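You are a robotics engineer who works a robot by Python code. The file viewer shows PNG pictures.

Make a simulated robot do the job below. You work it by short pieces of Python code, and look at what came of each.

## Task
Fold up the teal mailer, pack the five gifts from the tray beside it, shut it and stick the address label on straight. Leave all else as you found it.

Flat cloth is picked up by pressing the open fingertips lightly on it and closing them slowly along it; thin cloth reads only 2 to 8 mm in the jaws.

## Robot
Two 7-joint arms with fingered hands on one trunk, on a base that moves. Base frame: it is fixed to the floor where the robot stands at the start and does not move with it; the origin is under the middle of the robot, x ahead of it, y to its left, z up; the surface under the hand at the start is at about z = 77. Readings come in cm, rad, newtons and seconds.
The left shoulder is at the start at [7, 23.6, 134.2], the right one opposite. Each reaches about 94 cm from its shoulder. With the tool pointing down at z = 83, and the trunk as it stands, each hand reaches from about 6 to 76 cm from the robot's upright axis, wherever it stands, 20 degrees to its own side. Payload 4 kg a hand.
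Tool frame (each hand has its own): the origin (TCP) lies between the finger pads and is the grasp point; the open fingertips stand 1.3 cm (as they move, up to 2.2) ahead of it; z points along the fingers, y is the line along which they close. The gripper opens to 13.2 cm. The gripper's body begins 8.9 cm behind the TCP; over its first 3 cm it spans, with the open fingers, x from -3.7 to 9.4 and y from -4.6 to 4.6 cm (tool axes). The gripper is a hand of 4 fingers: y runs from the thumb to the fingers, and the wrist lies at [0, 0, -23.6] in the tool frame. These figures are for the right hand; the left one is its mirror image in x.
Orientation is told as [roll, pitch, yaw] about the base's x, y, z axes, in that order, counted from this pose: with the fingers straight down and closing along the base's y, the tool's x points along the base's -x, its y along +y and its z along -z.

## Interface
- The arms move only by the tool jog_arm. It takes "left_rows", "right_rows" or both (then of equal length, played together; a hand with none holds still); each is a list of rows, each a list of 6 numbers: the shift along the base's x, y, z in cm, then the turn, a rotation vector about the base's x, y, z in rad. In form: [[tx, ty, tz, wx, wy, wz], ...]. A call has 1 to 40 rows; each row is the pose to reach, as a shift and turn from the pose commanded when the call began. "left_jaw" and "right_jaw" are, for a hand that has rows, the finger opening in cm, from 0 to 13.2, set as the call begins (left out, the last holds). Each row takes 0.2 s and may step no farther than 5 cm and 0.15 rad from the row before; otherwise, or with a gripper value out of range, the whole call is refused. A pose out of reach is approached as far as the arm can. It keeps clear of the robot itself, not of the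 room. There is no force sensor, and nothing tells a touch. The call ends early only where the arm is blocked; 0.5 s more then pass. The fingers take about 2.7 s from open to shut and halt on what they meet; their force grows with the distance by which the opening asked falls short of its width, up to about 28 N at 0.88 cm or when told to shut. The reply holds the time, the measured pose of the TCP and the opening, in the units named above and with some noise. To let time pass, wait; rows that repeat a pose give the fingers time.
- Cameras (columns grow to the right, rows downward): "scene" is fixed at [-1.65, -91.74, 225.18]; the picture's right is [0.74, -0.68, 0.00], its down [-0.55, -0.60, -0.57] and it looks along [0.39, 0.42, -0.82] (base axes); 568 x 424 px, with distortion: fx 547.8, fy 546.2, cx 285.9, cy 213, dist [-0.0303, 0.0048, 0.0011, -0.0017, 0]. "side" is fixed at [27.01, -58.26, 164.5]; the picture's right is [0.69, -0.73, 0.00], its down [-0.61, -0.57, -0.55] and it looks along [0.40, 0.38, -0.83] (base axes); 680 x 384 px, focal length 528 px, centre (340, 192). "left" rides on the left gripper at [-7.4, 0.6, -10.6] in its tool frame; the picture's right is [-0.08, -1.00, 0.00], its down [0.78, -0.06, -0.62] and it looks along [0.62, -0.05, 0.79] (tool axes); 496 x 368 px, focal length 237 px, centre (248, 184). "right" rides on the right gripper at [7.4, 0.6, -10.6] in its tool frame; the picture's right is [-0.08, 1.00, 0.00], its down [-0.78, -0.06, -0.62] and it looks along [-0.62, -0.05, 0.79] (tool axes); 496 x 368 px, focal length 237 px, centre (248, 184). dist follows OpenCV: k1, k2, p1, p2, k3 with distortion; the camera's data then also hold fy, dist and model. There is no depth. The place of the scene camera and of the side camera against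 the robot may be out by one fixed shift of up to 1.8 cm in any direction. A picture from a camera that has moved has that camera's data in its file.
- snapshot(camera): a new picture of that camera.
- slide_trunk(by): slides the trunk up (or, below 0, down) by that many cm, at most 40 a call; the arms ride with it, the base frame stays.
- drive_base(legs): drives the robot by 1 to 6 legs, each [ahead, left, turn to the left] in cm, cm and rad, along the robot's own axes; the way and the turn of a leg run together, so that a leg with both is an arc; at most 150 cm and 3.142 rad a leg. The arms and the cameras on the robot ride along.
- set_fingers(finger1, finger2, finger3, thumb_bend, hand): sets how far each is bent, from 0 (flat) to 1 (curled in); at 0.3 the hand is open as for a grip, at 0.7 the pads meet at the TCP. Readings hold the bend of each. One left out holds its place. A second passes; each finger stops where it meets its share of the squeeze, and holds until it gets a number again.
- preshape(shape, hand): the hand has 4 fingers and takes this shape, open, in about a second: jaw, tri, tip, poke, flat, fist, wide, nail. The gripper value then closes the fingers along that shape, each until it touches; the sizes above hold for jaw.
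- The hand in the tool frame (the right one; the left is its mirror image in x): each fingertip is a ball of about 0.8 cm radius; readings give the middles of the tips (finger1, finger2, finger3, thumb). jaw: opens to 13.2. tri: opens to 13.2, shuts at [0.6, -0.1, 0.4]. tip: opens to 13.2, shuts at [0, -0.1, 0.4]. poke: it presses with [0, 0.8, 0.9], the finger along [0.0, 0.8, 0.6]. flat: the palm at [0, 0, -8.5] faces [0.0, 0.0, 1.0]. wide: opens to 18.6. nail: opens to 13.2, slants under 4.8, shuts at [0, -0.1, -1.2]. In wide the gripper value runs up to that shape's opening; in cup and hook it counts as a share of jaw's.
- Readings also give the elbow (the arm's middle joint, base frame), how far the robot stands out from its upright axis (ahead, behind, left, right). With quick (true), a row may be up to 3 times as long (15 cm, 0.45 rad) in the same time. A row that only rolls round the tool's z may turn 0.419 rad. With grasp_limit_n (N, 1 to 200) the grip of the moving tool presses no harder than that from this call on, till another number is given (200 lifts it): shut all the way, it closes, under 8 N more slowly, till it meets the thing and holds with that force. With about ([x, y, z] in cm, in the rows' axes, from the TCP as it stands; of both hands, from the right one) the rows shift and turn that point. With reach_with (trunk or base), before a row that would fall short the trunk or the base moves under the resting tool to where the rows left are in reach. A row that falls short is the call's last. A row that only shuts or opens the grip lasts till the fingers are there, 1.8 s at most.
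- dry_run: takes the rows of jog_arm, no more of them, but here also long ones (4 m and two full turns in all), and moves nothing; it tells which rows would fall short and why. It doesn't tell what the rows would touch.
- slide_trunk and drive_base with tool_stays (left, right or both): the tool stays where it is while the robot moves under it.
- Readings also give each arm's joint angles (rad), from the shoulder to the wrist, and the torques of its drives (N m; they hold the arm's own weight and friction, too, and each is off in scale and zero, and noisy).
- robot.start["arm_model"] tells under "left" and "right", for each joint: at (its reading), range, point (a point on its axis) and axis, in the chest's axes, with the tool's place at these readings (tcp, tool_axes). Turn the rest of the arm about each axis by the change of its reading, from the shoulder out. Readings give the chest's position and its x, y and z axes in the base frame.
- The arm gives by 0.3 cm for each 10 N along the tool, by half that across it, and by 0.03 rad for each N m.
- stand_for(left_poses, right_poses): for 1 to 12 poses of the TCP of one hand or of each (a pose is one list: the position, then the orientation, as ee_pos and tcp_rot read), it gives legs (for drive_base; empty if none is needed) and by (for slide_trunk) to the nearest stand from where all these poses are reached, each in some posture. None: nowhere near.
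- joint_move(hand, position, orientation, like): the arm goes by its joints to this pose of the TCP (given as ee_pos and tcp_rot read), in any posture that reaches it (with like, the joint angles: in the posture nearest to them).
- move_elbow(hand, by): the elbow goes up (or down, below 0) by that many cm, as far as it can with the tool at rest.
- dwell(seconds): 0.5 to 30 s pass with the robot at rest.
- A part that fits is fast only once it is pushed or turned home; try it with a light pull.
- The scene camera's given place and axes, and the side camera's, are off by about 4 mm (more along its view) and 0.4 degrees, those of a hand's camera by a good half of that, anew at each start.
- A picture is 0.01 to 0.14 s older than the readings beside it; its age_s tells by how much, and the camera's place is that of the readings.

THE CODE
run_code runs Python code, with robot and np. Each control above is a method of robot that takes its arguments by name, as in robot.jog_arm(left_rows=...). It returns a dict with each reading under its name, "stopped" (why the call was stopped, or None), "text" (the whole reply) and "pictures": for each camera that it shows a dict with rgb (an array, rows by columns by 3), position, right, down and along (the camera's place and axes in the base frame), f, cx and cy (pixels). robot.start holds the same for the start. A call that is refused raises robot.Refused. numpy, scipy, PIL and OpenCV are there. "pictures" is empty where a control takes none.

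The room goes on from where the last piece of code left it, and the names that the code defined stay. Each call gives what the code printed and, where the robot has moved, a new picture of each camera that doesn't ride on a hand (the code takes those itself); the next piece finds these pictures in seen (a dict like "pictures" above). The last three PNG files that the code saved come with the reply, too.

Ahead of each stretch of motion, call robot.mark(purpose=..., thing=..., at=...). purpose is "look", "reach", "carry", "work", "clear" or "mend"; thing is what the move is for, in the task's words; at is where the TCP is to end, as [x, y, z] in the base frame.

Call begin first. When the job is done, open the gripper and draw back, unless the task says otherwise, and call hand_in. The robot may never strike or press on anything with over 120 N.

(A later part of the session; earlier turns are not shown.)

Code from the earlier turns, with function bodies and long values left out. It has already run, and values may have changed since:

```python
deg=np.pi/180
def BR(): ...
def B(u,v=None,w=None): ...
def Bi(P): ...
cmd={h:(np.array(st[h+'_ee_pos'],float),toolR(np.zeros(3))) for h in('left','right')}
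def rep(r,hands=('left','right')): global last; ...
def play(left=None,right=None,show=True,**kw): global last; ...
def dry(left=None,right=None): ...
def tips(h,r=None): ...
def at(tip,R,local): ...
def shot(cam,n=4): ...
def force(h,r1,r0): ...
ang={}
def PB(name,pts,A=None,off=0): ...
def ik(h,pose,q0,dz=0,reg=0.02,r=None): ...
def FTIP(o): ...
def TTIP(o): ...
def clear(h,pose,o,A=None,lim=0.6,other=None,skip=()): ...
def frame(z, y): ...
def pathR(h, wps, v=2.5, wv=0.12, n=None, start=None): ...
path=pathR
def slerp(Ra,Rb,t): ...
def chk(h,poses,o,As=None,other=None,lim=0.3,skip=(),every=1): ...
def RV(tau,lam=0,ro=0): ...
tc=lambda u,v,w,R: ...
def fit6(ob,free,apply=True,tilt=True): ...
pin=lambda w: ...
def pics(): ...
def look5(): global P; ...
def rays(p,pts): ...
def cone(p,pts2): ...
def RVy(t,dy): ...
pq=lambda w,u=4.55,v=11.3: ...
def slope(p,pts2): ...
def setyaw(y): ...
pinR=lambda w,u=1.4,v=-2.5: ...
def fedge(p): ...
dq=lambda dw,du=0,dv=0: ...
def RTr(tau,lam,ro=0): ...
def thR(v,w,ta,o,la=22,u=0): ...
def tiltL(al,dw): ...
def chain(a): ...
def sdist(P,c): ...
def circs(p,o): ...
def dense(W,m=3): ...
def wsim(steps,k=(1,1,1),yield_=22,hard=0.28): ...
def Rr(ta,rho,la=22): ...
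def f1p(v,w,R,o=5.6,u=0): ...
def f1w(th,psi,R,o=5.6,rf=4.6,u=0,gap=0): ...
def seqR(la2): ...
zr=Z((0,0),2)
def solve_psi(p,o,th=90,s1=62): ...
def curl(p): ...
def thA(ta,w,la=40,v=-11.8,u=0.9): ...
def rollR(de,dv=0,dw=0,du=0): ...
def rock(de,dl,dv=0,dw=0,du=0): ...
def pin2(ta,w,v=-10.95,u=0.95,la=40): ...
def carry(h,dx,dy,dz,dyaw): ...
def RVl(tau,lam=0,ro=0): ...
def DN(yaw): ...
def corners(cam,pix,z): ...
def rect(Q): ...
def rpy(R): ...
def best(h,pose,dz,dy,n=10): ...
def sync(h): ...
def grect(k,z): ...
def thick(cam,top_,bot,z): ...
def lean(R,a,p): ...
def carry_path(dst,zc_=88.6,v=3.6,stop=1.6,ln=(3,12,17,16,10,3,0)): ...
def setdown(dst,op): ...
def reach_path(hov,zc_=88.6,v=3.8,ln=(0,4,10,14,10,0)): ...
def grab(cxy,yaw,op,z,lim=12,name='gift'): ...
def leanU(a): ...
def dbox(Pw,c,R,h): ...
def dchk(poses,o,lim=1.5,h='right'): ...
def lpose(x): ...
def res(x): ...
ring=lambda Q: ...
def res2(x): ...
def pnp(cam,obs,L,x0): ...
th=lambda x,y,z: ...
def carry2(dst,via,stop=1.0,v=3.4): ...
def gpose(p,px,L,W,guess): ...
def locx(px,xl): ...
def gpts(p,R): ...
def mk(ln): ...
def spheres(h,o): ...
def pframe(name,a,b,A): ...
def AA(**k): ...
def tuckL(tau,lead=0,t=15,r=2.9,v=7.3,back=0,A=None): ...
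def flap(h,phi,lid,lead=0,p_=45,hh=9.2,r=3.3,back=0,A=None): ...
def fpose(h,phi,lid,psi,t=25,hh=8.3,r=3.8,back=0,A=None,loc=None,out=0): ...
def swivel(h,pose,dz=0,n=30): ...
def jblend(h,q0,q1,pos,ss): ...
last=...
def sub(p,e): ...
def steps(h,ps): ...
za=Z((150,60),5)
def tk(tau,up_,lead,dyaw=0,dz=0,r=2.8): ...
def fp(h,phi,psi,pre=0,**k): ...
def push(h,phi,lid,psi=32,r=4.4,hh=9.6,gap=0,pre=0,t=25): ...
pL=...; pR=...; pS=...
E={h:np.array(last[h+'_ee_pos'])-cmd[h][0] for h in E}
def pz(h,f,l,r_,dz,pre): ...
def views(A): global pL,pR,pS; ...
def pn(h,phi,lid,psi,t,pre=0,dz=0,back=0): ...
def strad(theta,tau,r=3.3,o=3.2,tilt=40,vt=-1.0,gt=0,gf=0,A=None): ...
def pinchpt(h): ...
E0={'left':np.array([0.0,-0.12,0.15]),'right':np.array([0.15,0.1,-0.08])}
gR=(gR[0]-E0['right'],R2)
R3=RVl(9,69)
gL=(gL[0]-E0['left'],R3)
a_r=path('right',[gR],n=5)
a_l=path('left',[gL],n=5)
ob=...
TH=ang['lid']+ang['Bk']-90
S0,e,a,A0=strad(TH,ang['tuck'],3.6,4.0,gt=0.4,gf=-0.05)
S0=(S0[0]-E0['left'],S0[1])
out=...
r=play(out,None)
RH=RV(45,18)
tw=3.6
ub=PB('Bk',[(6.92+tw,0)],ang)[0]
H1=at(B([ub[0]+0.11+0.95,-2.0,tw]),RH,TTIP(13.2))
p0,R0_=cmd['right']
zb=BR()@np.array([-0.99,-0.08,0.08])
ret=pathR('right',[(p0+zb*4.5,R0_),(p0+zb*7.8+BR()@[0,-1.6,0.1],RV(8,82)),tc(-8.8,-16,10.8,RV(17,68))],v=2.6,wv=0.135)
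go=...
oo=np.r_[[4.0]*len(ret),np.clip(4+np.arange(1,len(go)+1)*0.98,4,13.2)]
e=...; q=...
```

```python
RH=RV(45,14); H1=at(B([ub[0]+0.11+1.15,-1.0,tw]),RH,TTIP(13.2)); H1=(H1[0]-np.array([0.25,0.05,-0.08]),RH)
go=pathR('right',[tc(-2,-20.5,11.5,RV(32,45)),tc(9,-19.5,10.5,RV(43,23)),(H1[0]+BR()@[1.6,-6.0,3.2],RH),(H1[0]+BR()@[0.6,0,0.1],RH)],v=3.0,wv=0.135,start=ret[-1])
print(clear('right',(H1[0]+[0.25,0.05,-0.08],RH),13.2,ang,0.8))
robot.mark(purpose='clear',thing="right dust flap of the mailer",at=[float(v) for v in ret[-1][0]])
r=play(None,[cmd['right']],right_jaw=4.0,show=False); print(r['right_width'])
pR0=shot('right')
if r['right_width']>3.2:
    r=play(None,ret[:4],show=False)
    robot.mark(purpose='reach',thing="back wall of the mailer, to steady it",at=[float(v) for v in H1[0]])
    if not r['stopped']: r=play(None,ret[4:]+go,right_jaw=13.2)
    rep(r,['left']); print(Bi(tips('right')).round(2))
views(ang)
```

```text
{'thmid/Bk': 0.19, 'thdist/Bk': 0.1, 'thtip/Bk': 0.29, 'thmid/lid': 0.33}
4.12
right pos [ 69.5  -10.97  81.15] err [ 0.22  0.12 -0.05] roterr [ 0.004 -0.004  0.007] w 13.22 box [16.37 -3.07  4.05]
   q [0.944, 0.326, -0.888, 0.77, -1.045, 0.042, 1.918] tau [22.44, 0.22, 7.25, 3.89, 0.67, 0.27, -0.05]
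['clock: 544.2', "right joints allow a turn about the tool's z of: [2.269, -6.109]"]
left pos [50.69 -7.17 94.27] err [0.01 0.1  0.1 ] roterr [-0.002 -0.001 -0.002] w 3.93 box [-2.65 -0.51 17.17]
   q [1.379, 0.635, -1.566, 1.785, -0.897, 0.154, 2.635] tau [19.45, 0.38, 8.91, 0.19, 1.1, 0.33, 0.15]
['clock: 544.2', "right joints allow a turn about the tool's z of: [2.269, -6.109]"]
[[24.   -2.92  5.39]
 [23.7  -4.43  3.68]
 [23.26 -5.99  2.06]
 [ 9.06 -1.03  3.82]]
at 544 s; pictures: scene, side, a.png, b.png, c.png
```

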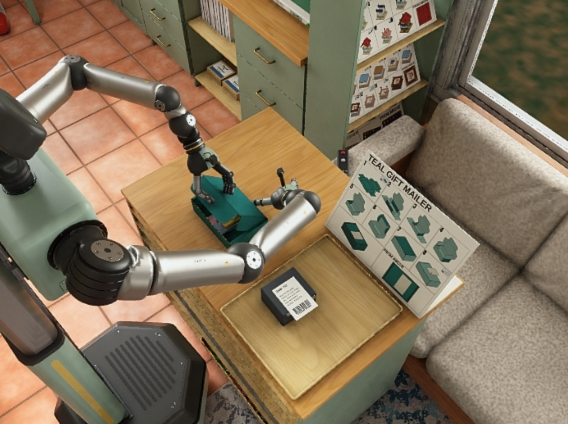

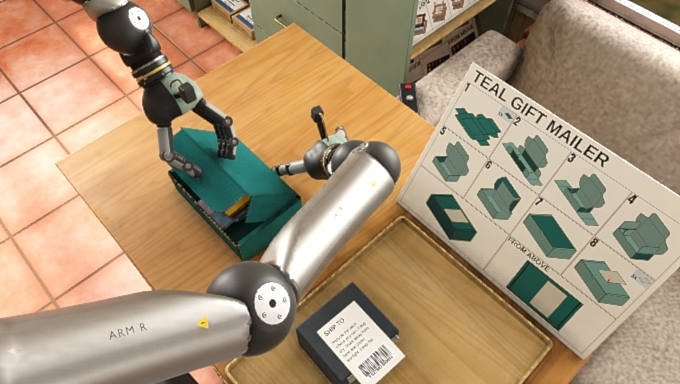

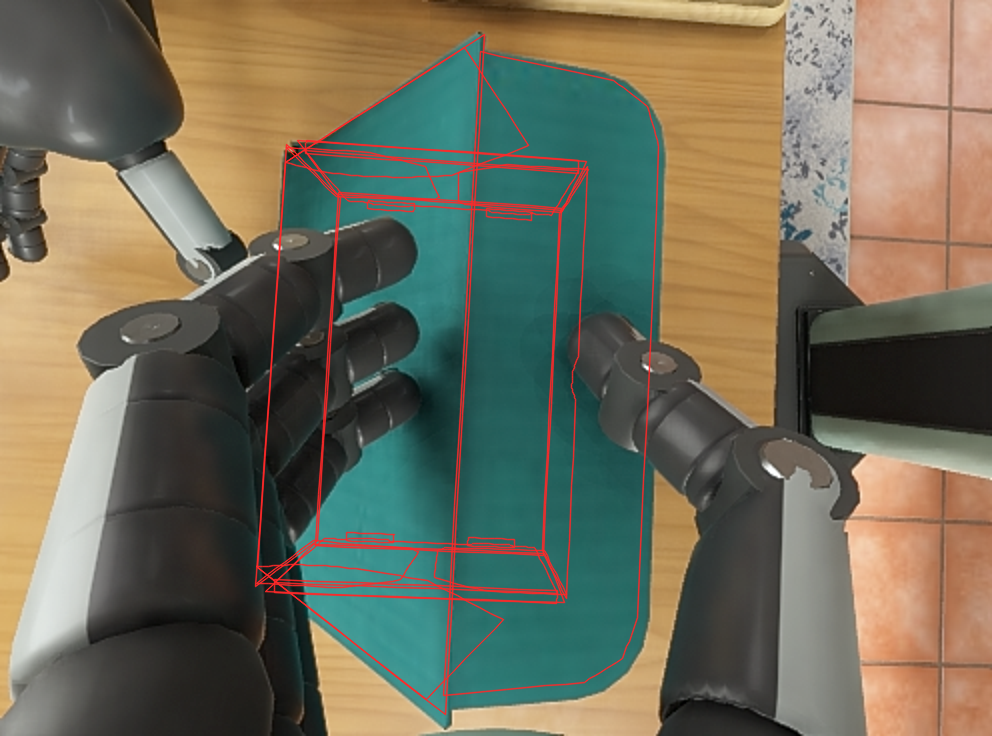

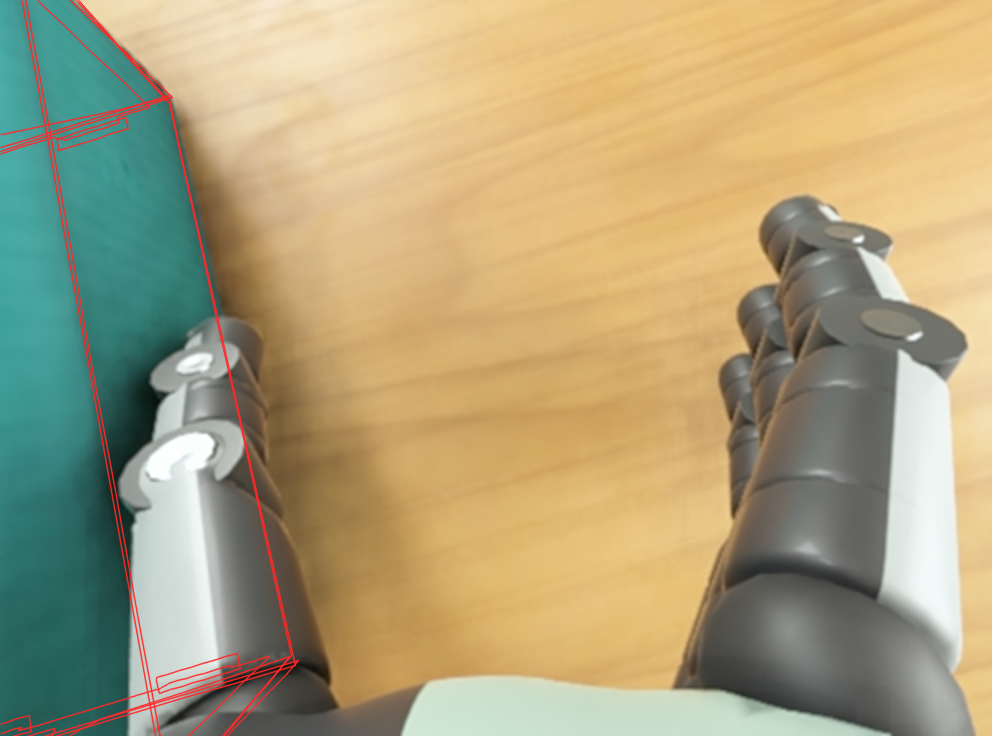

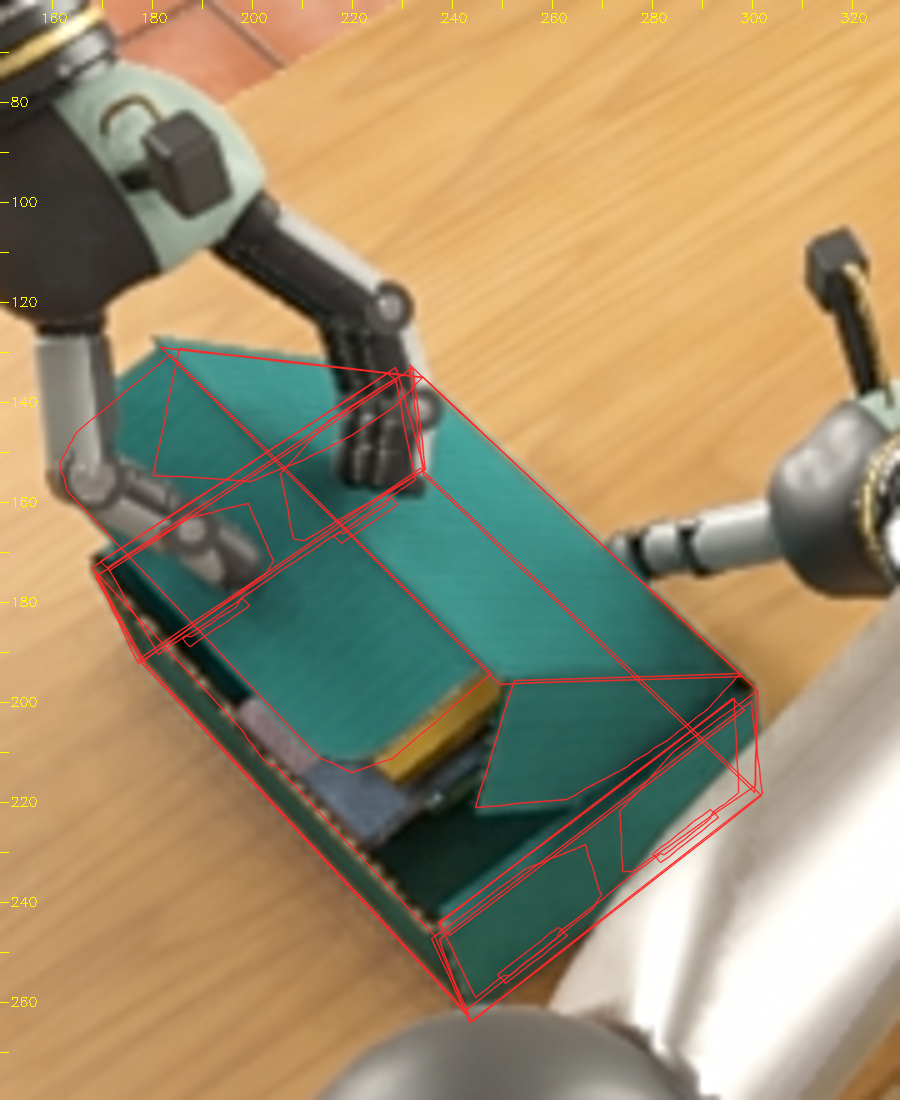

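```python
ang.update(dL=86,dR=86)
eL=np.array(last['left_ee_pos'])-cmd['left'][0]
def sd(theta,tau,r=3.4,gt=0,gf=0,A=None):
    p,e,a,A=strad(theta,tau,r,4.0,gt=gt,gf=gf,A=A); return (p[0]-eL,p[1])
seq=[(45,56,3.7,0.1),(46,62,3.7,0),(47.5,70,3.65,-0.05),(49.5,79,3.6,-0.1),(52,88,3.55,-0.15),(54.5,96,3.5,-0.2),(57,102,3.45,-0.25),(59,106,3.4,-0.25),(60,107,3.4,-0.25)]
ls=[sd(*s) for s in seq]
Hc=(H1[0]+BR()@[-0.1,0,0],RH); rs=path('right',[Hc],n=3)
print(steps('left',ls)); d=dry(ls,rs)
robot.mark(purpose='work',thing="tuck flap of the mailer, fold it in and lower the lid",at=[float(v) for v in ls[-1][0]])
r0=last
r=play(ls,rs)
for h in E: print(h,r[h+'_fingertips'],force(h,r,r0).round(1),Bi(tips(h)).round(1))
views(AA(lid=60+90-ang['Bk'],tuck=107))
pC=shot('scene')
```

```text
(0.09474023326631338, 0.875369987321505)
every row is in reach
left fingertips at the last pose, as now bent (base frame): [[51.7, -9.6, 91.6], [52.6, -7.9, 90.4], [53.6, -6.2, 89.1], [47.8, -7.5, 87.4]]
right fingertips at the last pose, as now bent (base frame): [[76.4, -11.3, 82.3], [75.9, -12.8, 80.7], [75.5, -14.3, 79.0], [61.6, -8.3, 80.7]]
left pos [49.92 -7.4  89.38] err [-0.25  0.05  0.35] roterr [ 0.005  0.005 -0.006] w 4.03 box [-3.4  -0.79 12.28]
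   q [1.147, 0.777, -1.667, 2.042, -0.41, -0.408, 2.101] tau [16.45, 3.29, 8.38, 0.01, 1.93, -0.65, 0.0]
right pos [ 68.93 -10.9   81.02] err [ 0.35  0.15 -0.08] roterr [ 0.003 -0.003  0.003] w 13.22 box [15.8  -3.03  3.92]
   q [0.929, 0.351, -0.911, 0.827, -1.028, 0.047, 1.957] tau [21.48, 0.59, 7.2, 4.28, 0.17, 0.46, -0.05]
['clock: 546.5', "left joints allow a turn about the tool's z of: [5.411, -1.047]", "right joints allow a turn about the tool's z of: [2.269, -6.109]"]
left [[-2.25, 2.85, 0.51], [0.03, 2.81, 0.51], [2.31, 2.83, 0.62], [-0.05, -3.0, 0.37]] [-2.7 -0.6  1.7] [[-1.6 -2.9 14.7]
 [-0.8 -1.1 13.4]
 [ 0.   0.6 12.1]
 [-5.8 -1.  10.5]]
right [[2.3, 7.38, 0.44], [0.0, 7.44, 0.55], [-2.29, 7.38, 0.54], [0.02, -7.49, 0.39]] [ 2.1  0.6 -0.8] [[23.4 -2.9  5.3]
 [23.1 -4.4  3.5]
 [22.7 -6.   1.9]
 [ 8.6 -1.   3.6]]
at 547 s; pictures: scene, side, a.png, b.png, c.png
```

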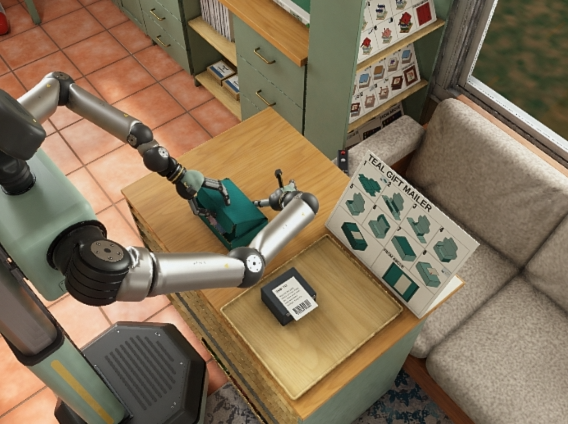

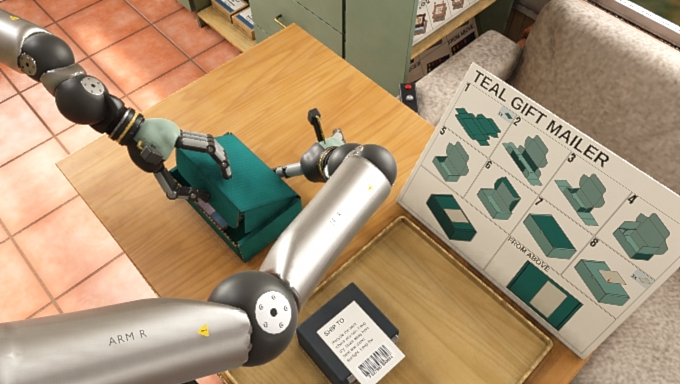

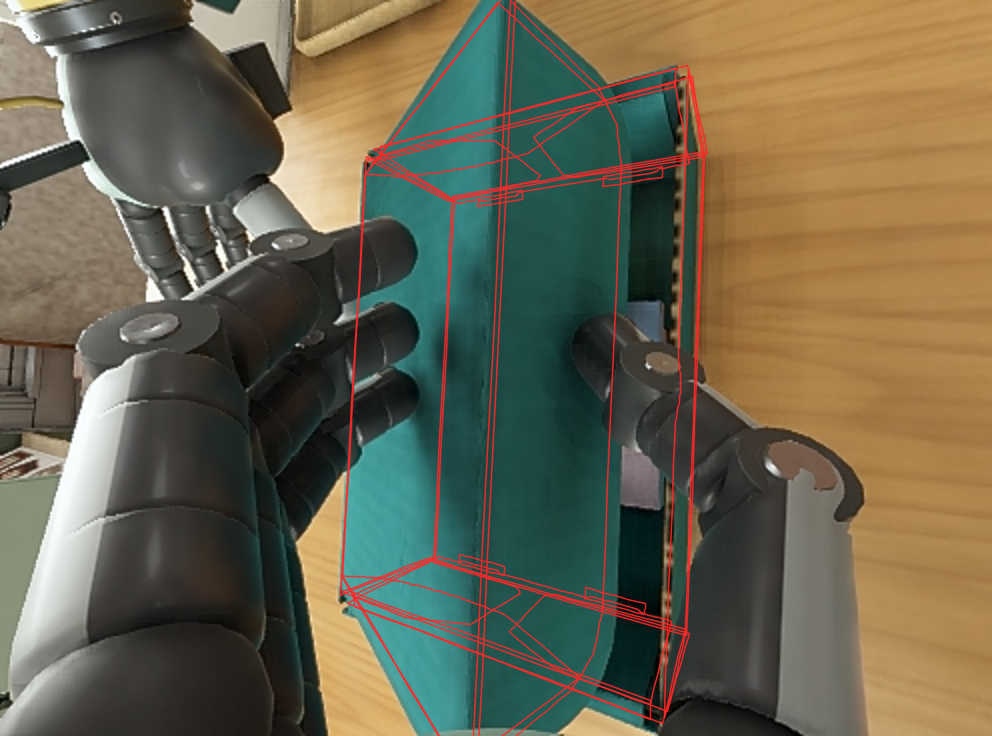

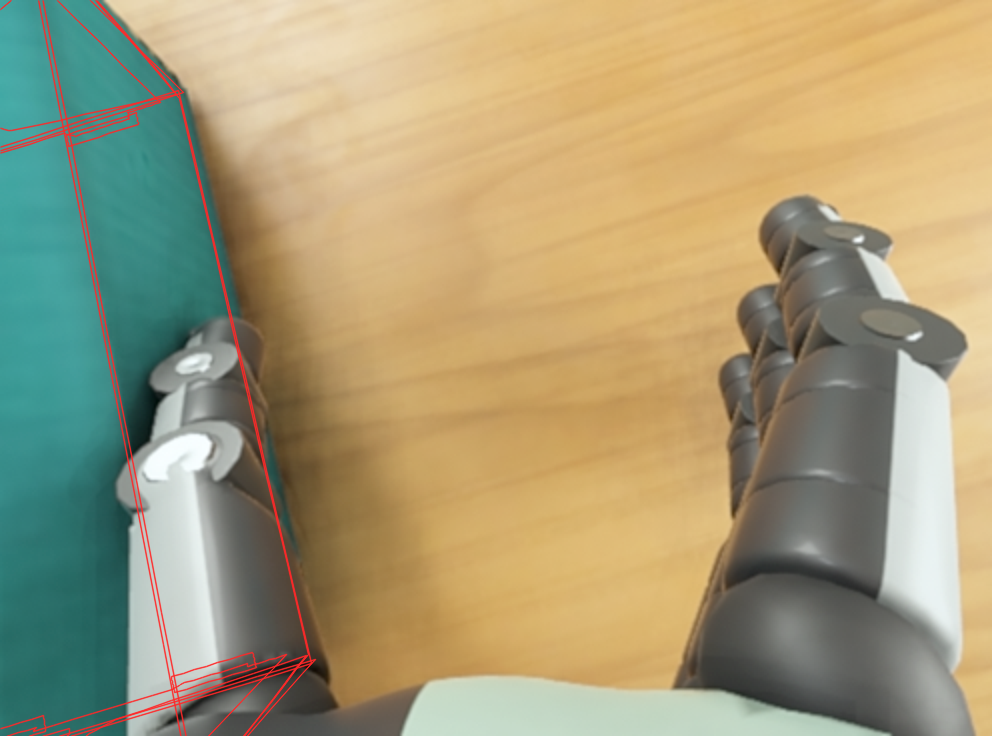

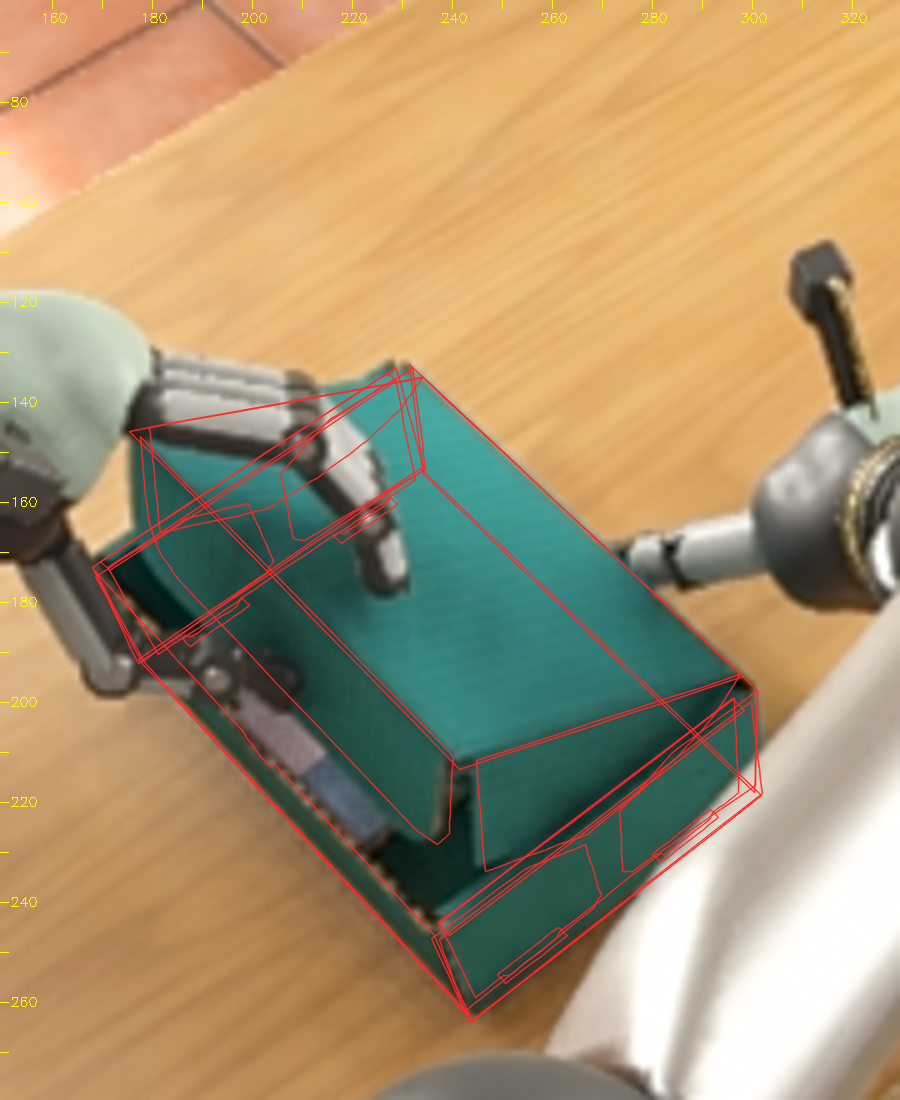

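```python
seq=[(62,107,3.35,-0.25,-0.15),(64.5,106,3.3,-0.25,-0.2),(67,104,3.2,-0.25,-0.25),(69.5,101,3.1,-0.2,-0.25),(71.5,98,3.0,-0.15,-0.25),(72.5,96,3.0,-0.1,-0.25)]
ls=[sd(*s) for s in seq]
for s,p in list(zip(seq,ls))[-2:]: print(clear('left',(p[0]+eL,p[1]),4.0,AA(lid=s[0]+90-ang['Bk'],tuck=s[1]),0.9))
r=play(ls,None); rep(r,['right'])
for h in E: print(h,r[h+'_fingertips'],force(h,r,r0).round(1),Bi(tips(h)).round(1))
views(AA(lid=72+90-ang['Bk'],tuck=96))
```

```text
{'thdist/F': 0.63, 'thtip/F': 0.57, 'f2tip/lid': 0.63, 'f3dist/lid': 0.21, 'f3tip/lid': -0.24, 'thdist/tuck': 0.22, 'thtip/tuck': -0.14}
{'thdist/F': 0.42, 'thtip/F': 0.33, 'f2tip/lid': 0.63, 'f3dist/lid': 0.21, 'f3tip/lid': -0.24, 'thdist/tuck': 0.28, 'thtip/tuck': -0.09}
left pos [48.81 -7.24 87.17] err [-0.07  0.12  0.27] roterr [ 0.008 -0.004 -0.003] w 4.17 box [-4.52 -0.71 10.07]
   q [1.052, 0.796, -1.698, 2.058, -0.244, -0.48, 1.915] tau [14.16, 4.16, 7.29, 1.57, 1.24, -0.12, 0.18]
['clock: 548.2', "left joints allow a turn about the tool's z of: [5.236, -1.222]"]
right pos [ 68.97 -10.92  81.05] err [ 0.39  0.13 -0.05] roterr [-0.    -0.007  0.001] w 13.22 box [15.84 -3.05  3.95]
   q [0.925, 0.354, -0.909, 0.834, -1.026, 0.042, 1.96] tau [20.96, 0.91, 7.21, 4.22, 0.18, 0.22, -0.03]
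['clock: 548.2', "left joints allow a turn about the tool's z of: [5.236, -1.222]"]
left [[-2.25, 2.85, 0.51], [0.03, 2.81, 0.51], [2.32, 3.24, 0.61], [-0.01, -3.06, 0.27]] [ 4.3 -6.4 -1.9] [[-2.9 -2.8 12.6]
 [-2.  -1.  11.4]
 [-0.7  0.7 10.4]
 [-6.9 -0.9  8.1]]
right [[2.3, 7.38, 0.44], [0.0, 7.44, 0.55], [-2.29, 7.38, 0.54], [0.03, -7.75, 0.37]] [1.8 0.8 0. ] [[23.5 -3.   5.3]
 [23.2 -4.5  3.6]
 [22.7 -6.   2. ]
 [ 8.4 -0.9  3.7]]
at 548 s; pictures: scene, side, a.png, b.png, c.png
```

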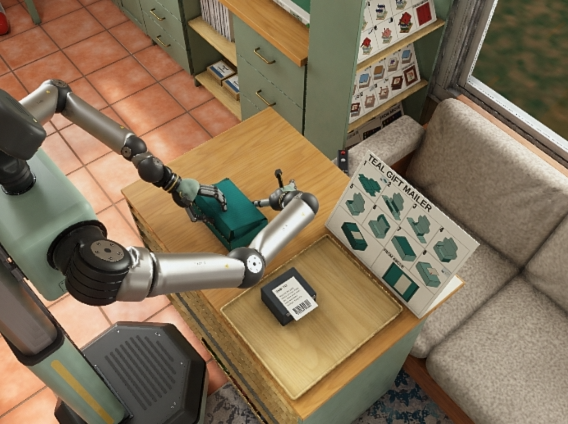

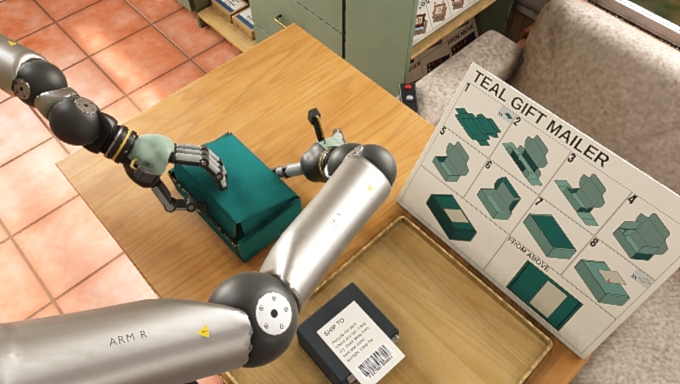

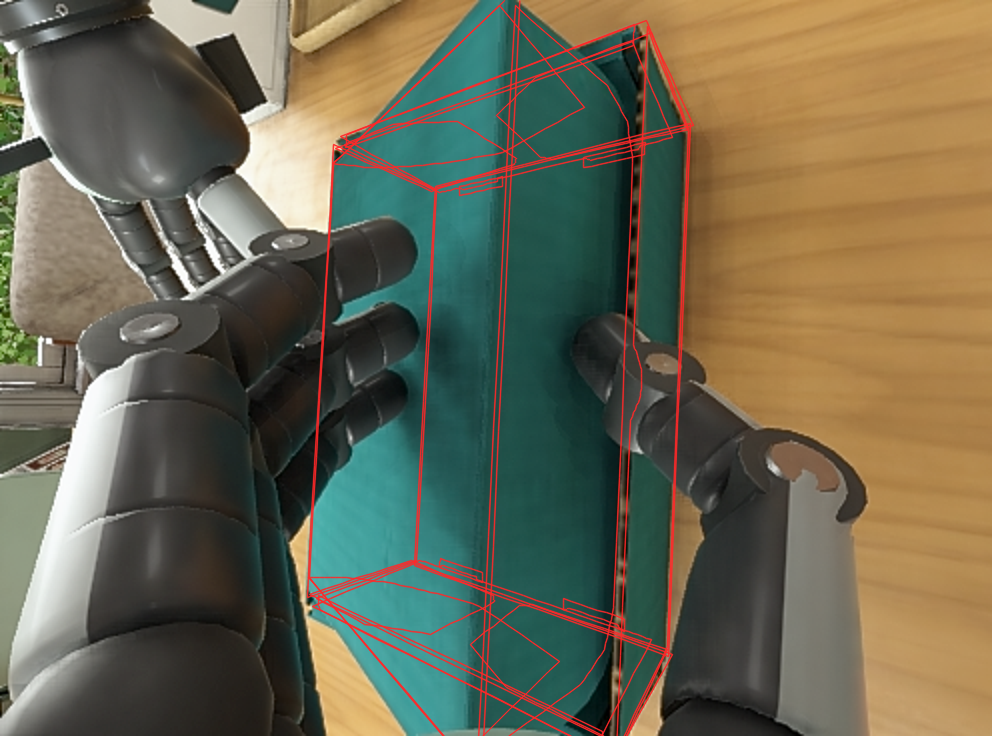

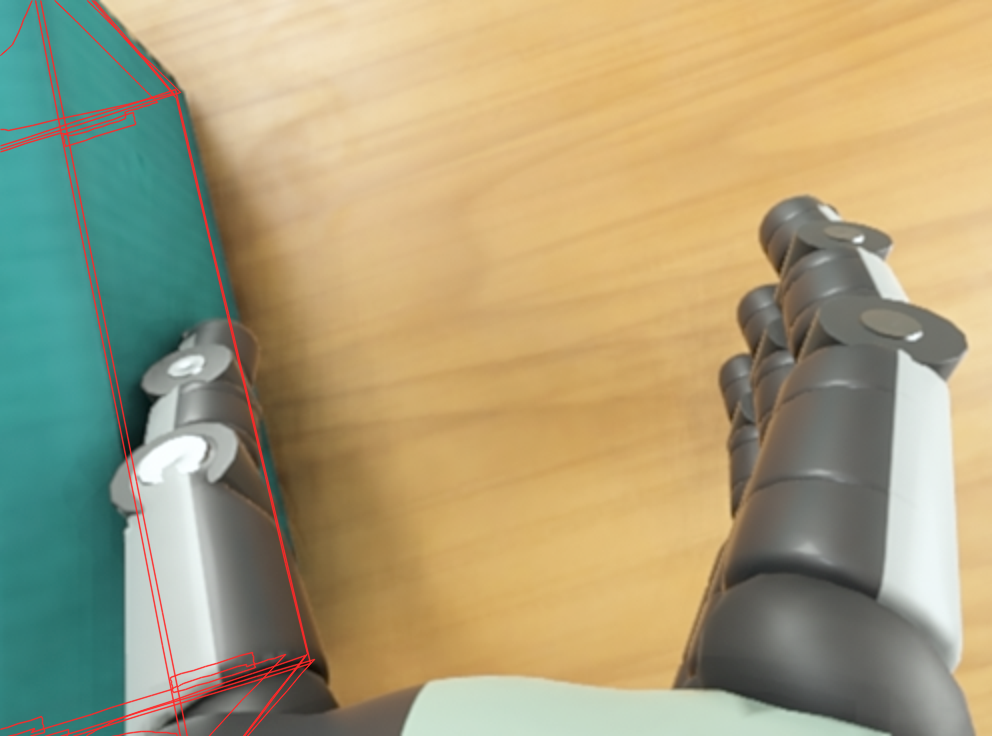

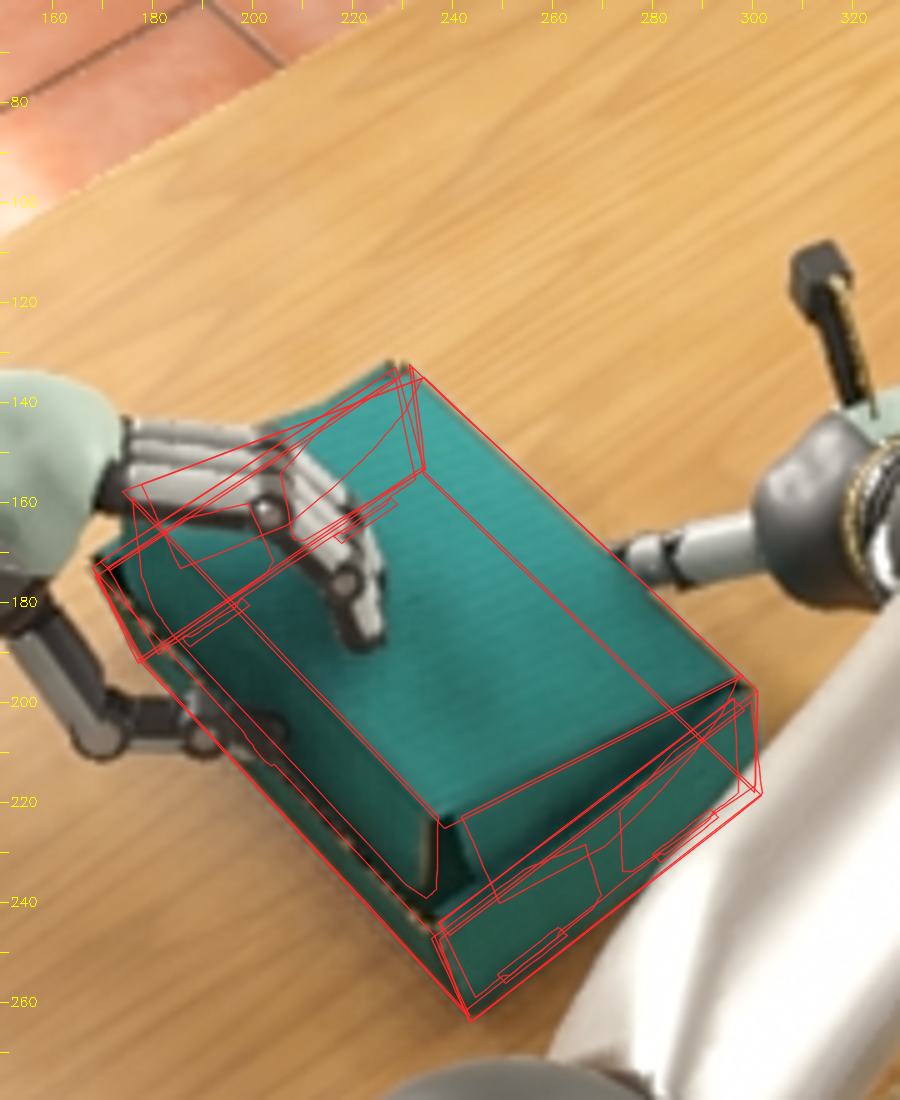

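```python
def lidpress(theta,e,o,hh=8.75,v=0.7,pre=0.3,tilt=40,A=None):
    A=dict(A or ang); A['lid']=theta+90-A['Bk']
    p,ea,eb,n=pframe('lid',13.45+hh,v,A); c=p-n*(0.91-pre)
    y=np.array([np.cos(e*deg),0,np.sin(e*deg)]); dn=np.array([np.sin(e*deg),0,-np.cos(e*deg)])
    R=frame(dn*np.cos(tilt*deg)+np.array([0,-1,0])*np.sin(tilt*deg),y); q=at(B(c),R,[2.3,*FTIP(o)[1:]]); return (q[0]-eL,R)
print(Bi(cmd['left'][0]),Bi(lidpress(72.5,38.5,4.0,hh=9.3,pre=0.25)[0]))
seq=[(72.5,35,4.9,9.3),(73,30,5.9,9.35),(74,26,6.9,9.4),(75.5,23,7.5,9.5),(78.5,21,7.5,9.55),(82,20,7.5,9.6),(85.5,19,7.5,9.65),(88.5,18,7.5,9.7),(90.5,18,7.5,9.7),(91.5,18,7.5,9.7)]
ls=[lidpress(t,e,o,hh) for t,e,o,hh in seq]
for s,p in zip(seq,ls): print(s,Bi(p[0]+eL+p[1]@TTIP(s[2])).round(1),{k:v for k,v in clear('left',(p[0]+eL,p[1]),s[2],AA(lid=s[0]+90-ang['Bk'],tuck=90),0.8,other=('right',cmd['right'],13.2)).items() if not k.startswith('f3')})
print(steps('left',ls)); dry(ls);
```

```text
[-4.442 -0.826  9.805] [-4.393 -0.833  9.678]
(72.5, 35, 4.9, 9.3) [-7.4 -1.   7.5] {'thdist/F': 0.2, 'thtip/F': -0.17, 'f2tip/lid': 0.61, 'thdist/tuck': 0.57, 'thtip/tuck': 0.21}
(73, 30, 5.9, 9.35) [-8.6 -1.   7.5] {'thtip/F': 0.63, 'f2tip/lid': 0.72}
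(74, 26, 6.9, 9.4) [-9.7 -1.   7.4] {}
(75.5, 23, 7.5, 9.5) [-10.6  -1.    7.4] {}
(78.5, 21, 7.5, 9.55) [-10.8  -1.    7.3] {}
(82, 20, 7.5, 9.6) [-11.1  -1.    6.9] {}
(85.5, 19, 7.5, 9.65) [-11.2  -1.    6.5] {}
(88.5, 18, 7.5, 9.7) [-11.4  -1.    6.1] {}
(90.5, 18, 7.5, 9.7) [-11.4  -1.    5.8] {}
(91.5, 18, 7.5, 9.7) [-11.4  -1.    5.6] {}
(0.08726646259971654, 0.5746559779236726)
every row is in reach
left fingertips at the last pose, as now bent (base frame): [[48.4, -9.4, 86.4], [49.0, -7.7, 85.0], [50.0, -6.0, 83.7], [43.4, -7.2, 83.4]]
at 548 s; pictures: scene, side
```

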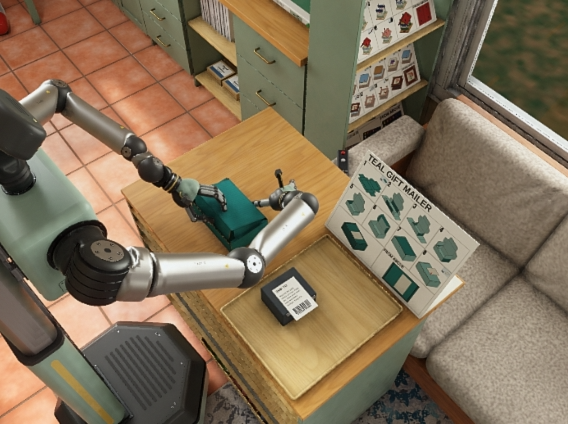

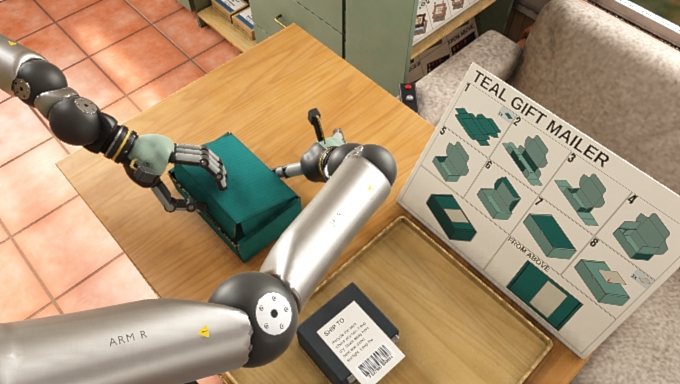

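```python
s1=[(73,32,4,9.3),(74,25,4,9.35),(75,19,4,9.4)]
s2=[(76,17,4.9,9.45),(77.5,16,5.9,9.5),(79.5,15,6.9,9.5),(82,15,7.5,9.55),(85,15,7.5,9.6),(88,15,7.5,9.65),(90,15,7.5,9.7),(91.5,15,7.5,9.7)]
l1=[lidpress(t,e,o,hh) for t,e,o,hh in s1]; l2=[lidpress(t,e,o,hh) for t,e,o,hh in s2]
for s,p in zip(s1+s2,l1+l2): print(s,Bi(p[0]+eL+p[1]@TTIP(s[2])).round(1),{k:v for k,v in clear('left',(p[0]+eL,p[1]),s[2],AA(lid=s[0]+90-ang['Bk'],tuck=90),0.6).items() if not k.startswith('f3')})
robot.mark(purpose='work',thing="lid of the mailer, press it shut",at=[float(v) for v in l2[-1][0]])
r=play(l1,None,show=False)
r=play(l2,None,left_jaw=7.5); rep(r,['right'])
for h in E: print(h,r[h+'_fingertips'],force(h,r,r0).round(1),Bi(tips(h)).round(1))
views(AA(lid=90+90-ang['Bk'],tuck=84))
```

```text
(73, 32, 4, 9.3) [-6.8 -1.   8.2] {'thtip/F': 0.57, 'thdist/tuck': 0.23, 'thtip/tuck': -0.14}
(74, 25, 4, 9.35) [-7.1 -1.   8.8] {'thtip/tuck': 0.32}
(75, 19, 4, 9.4) [-7.2 -1.   9.2] {}
(76, 17, 4.9, 9.45) [-8.2 -1.   9. ] {}
(77.5, 16, 5.9, 9.5) [-9.3 -1.   8.7] {}
(79.5, 15, 6.9, 9.5) [-10.4  -1.    8.2] {}
(82, 15, 7.5, 9.55) [-11.1  -1.    7.7] {}
(85, 15, 7.5, 9.6) [-11.3  -1.    7.2] {}
(88, 15, 7.5, 9.65) [-11.4  -1.    6.7] {}
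(90, 15, 7.5, 9.7) [-11.5  -1.    6.3] {}
(91.5, 15, 7.5, 9.7) [-11.5  -1.    6.1] {}
left pos [46.44 -6.91 85.01] err [0.1  0.26 0.38] roterr [-0.002 -0.006 -0.002] w 7.69 box [-6.91 -0.54  7.91]
   q [1.133, 0.731, -1.66, 1.948, -0.585, -0.236, 2.323] tau [14.82, 1.63, 6.54, 2.46, 0.16, 0.41, 0.28]
['clock: 551.4', "left joints allow a turn about the tool's z of: [5.585, -0.698]"]
right pos [ 68.92 -10.95  81.03] err [ 0.34  0.1  -0.07] roterr [ 0.    -0.004  0.004] w 13.22 box [15.79 -3.08  3.93]
   q [0.925, 0.353, -0.911, 0.831, -1.025, 0.044, 1.957] tau [22.52, 0.91, 7.61, 3.57, 0.8, 0.34, -0.08]
['clock: 551.4', "left joints allow a turn about the tool's z of: [5.585, -0.698]"]
left [[-2.21, 4.51, 0.56], [-0.05, 4.52, 0.46], [2.3, 4.86, 0.59], [0.03, -4.65, 0.42]] [ 3.5 -0.7  3. ] [[ -2.8  -2.6  10.1]
 [ -2.5  -0.9   8.8]
 [ -1.7   0.8   7.3]
 [-11.3  -0.8   6.4]]
right [[2.3, 7.38, 0.44], [0.0, 7.44, 0.55], [-2.29, 7.38, 0.54], [0.02, -7.53, 0.46]] [-0.1  0.7 -0.5] [[23.4 -3.   5.3]
 [23.1 -4.5  3.6]
 [22.7 -6.   2. ]
 [ 8.6 -1.   3.6]]
at 551 s; pictures: scene, side, a.png, b.png, c.png
```

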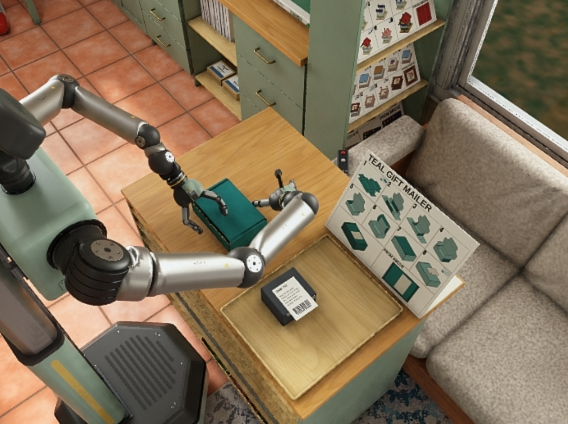

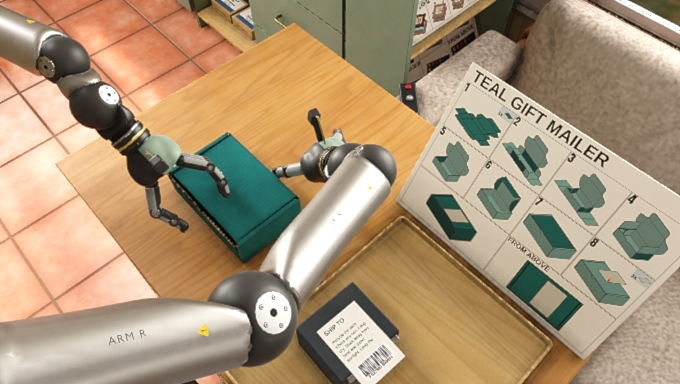

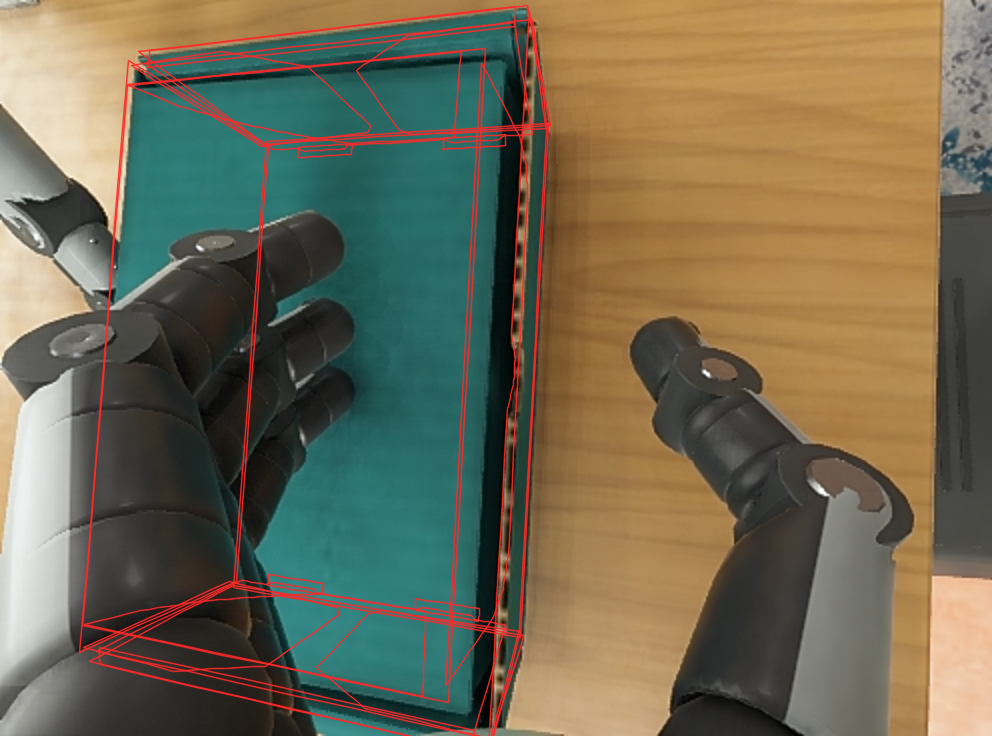

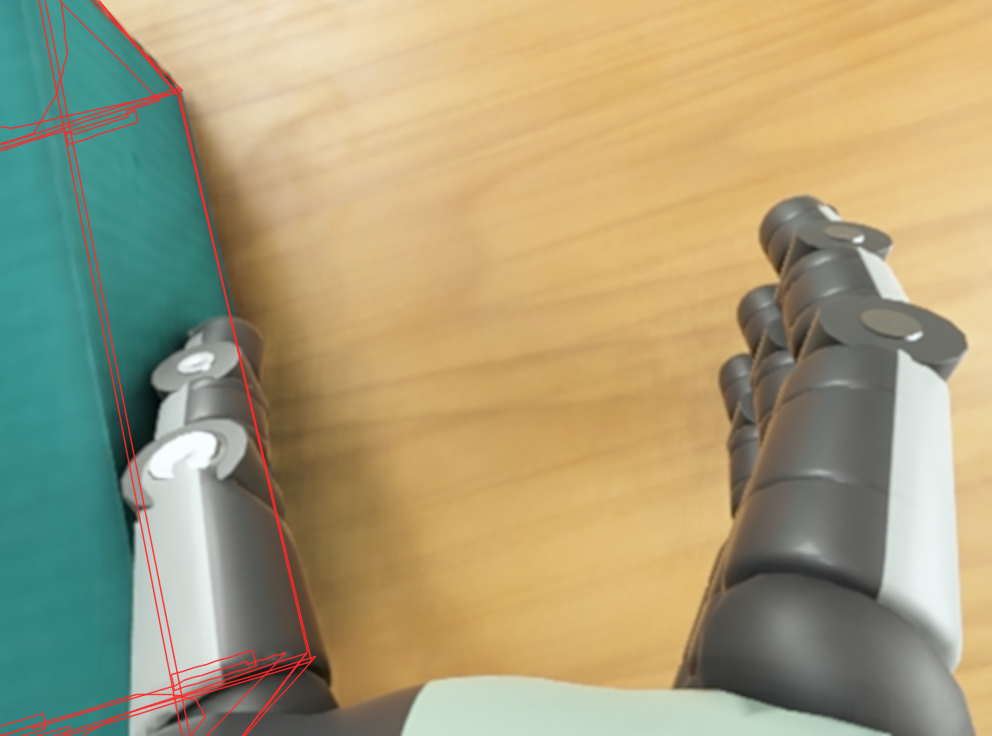

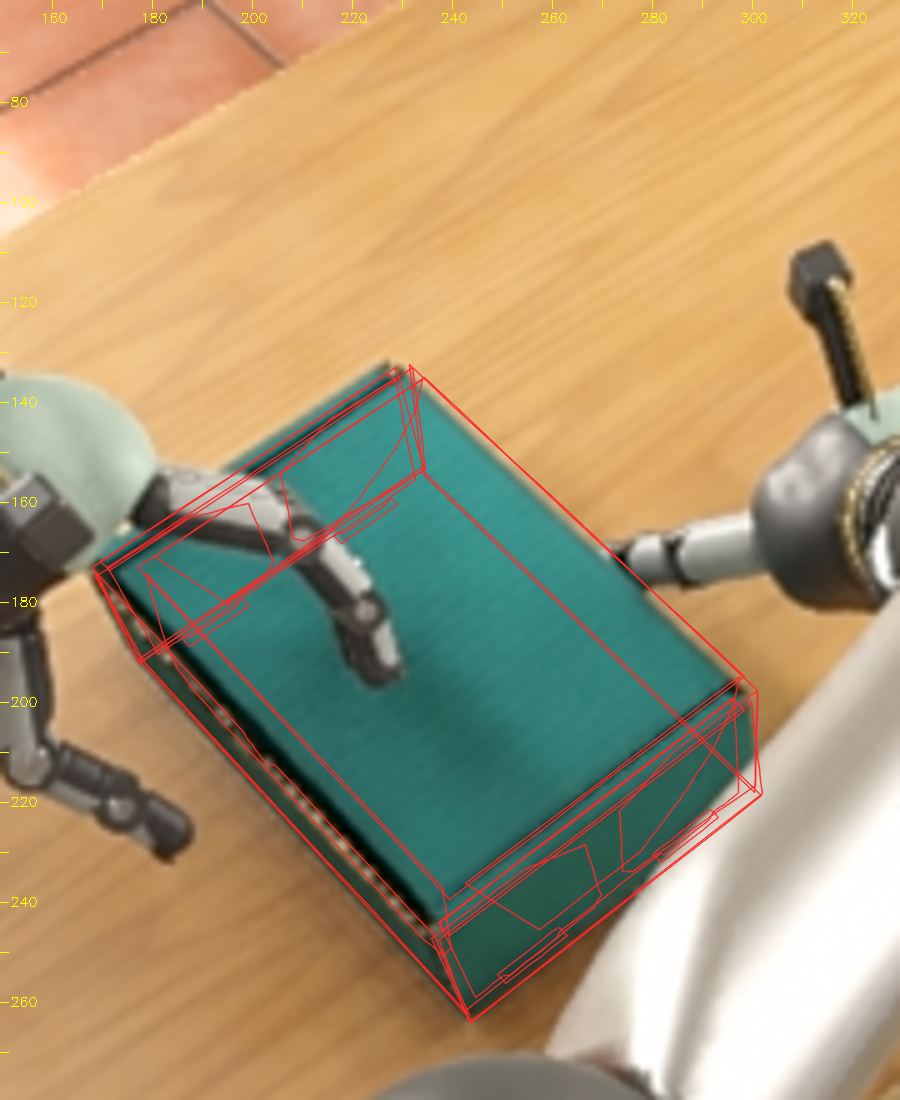

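```python
pL_in=pL; pS_in=pS
robot.mark(purpose='clear',thing="lid of the mailer",at=[float(v) for v in cmd['left'][0]+[0,0,1.8]])
r=play(path('left',[(cmd['left'][0]+[-0.1,0.2,1.8],cmd['left'][1])],n=5),path('right',[(cmd['right'][0]+[1.0,-0.3,0.3],cmd['right'][1])],n=5))
print(Bi(tips('left')).round(1))
views(None); pC=shot('scene')
```

```text
left pos [46.22 -6.89 86.74] err [-0.02  0.08  0.31] roterr [-0.002  0.001 -0.001] w 7.51 box [-7.13 -0.53  9.64]
   q [1.155, 0.745, -1.641, 1.984, -0.623, -0.232, 2.365] tau [17.62, 1.4, 8.76, 1.76, 1.75, 0.28, 0.02]
right pos [ 69.8  -11.15  81.31] err [ 0.22  0.2  -0.09] roterr [ 0.    -0.004  0.004] w 13.22 box [16.68 -3.23  4.21]
   q [0.963, 0.328, -0.925, 0.752, -1.037, 0.072, 1.93] tau [23.24, 0.3, 7.14, 3.49, 0.73, 0.22, -0.04]
['clock: 552.9', "left joints allow a turn about the tool's z of: [5.585, -0.698]", "right joints allow a turn about the tool's z of: [2.443, -6.109]"]
[[ -3.   -2.6  11.8]
 [ -2.7  -0.9  10.5]
 [ -2.3   0.8   9. ]
 [-11.5  -0.8   8.1]]
at 553 s; pictures: scene, side, a.png, b.png, c.png
```

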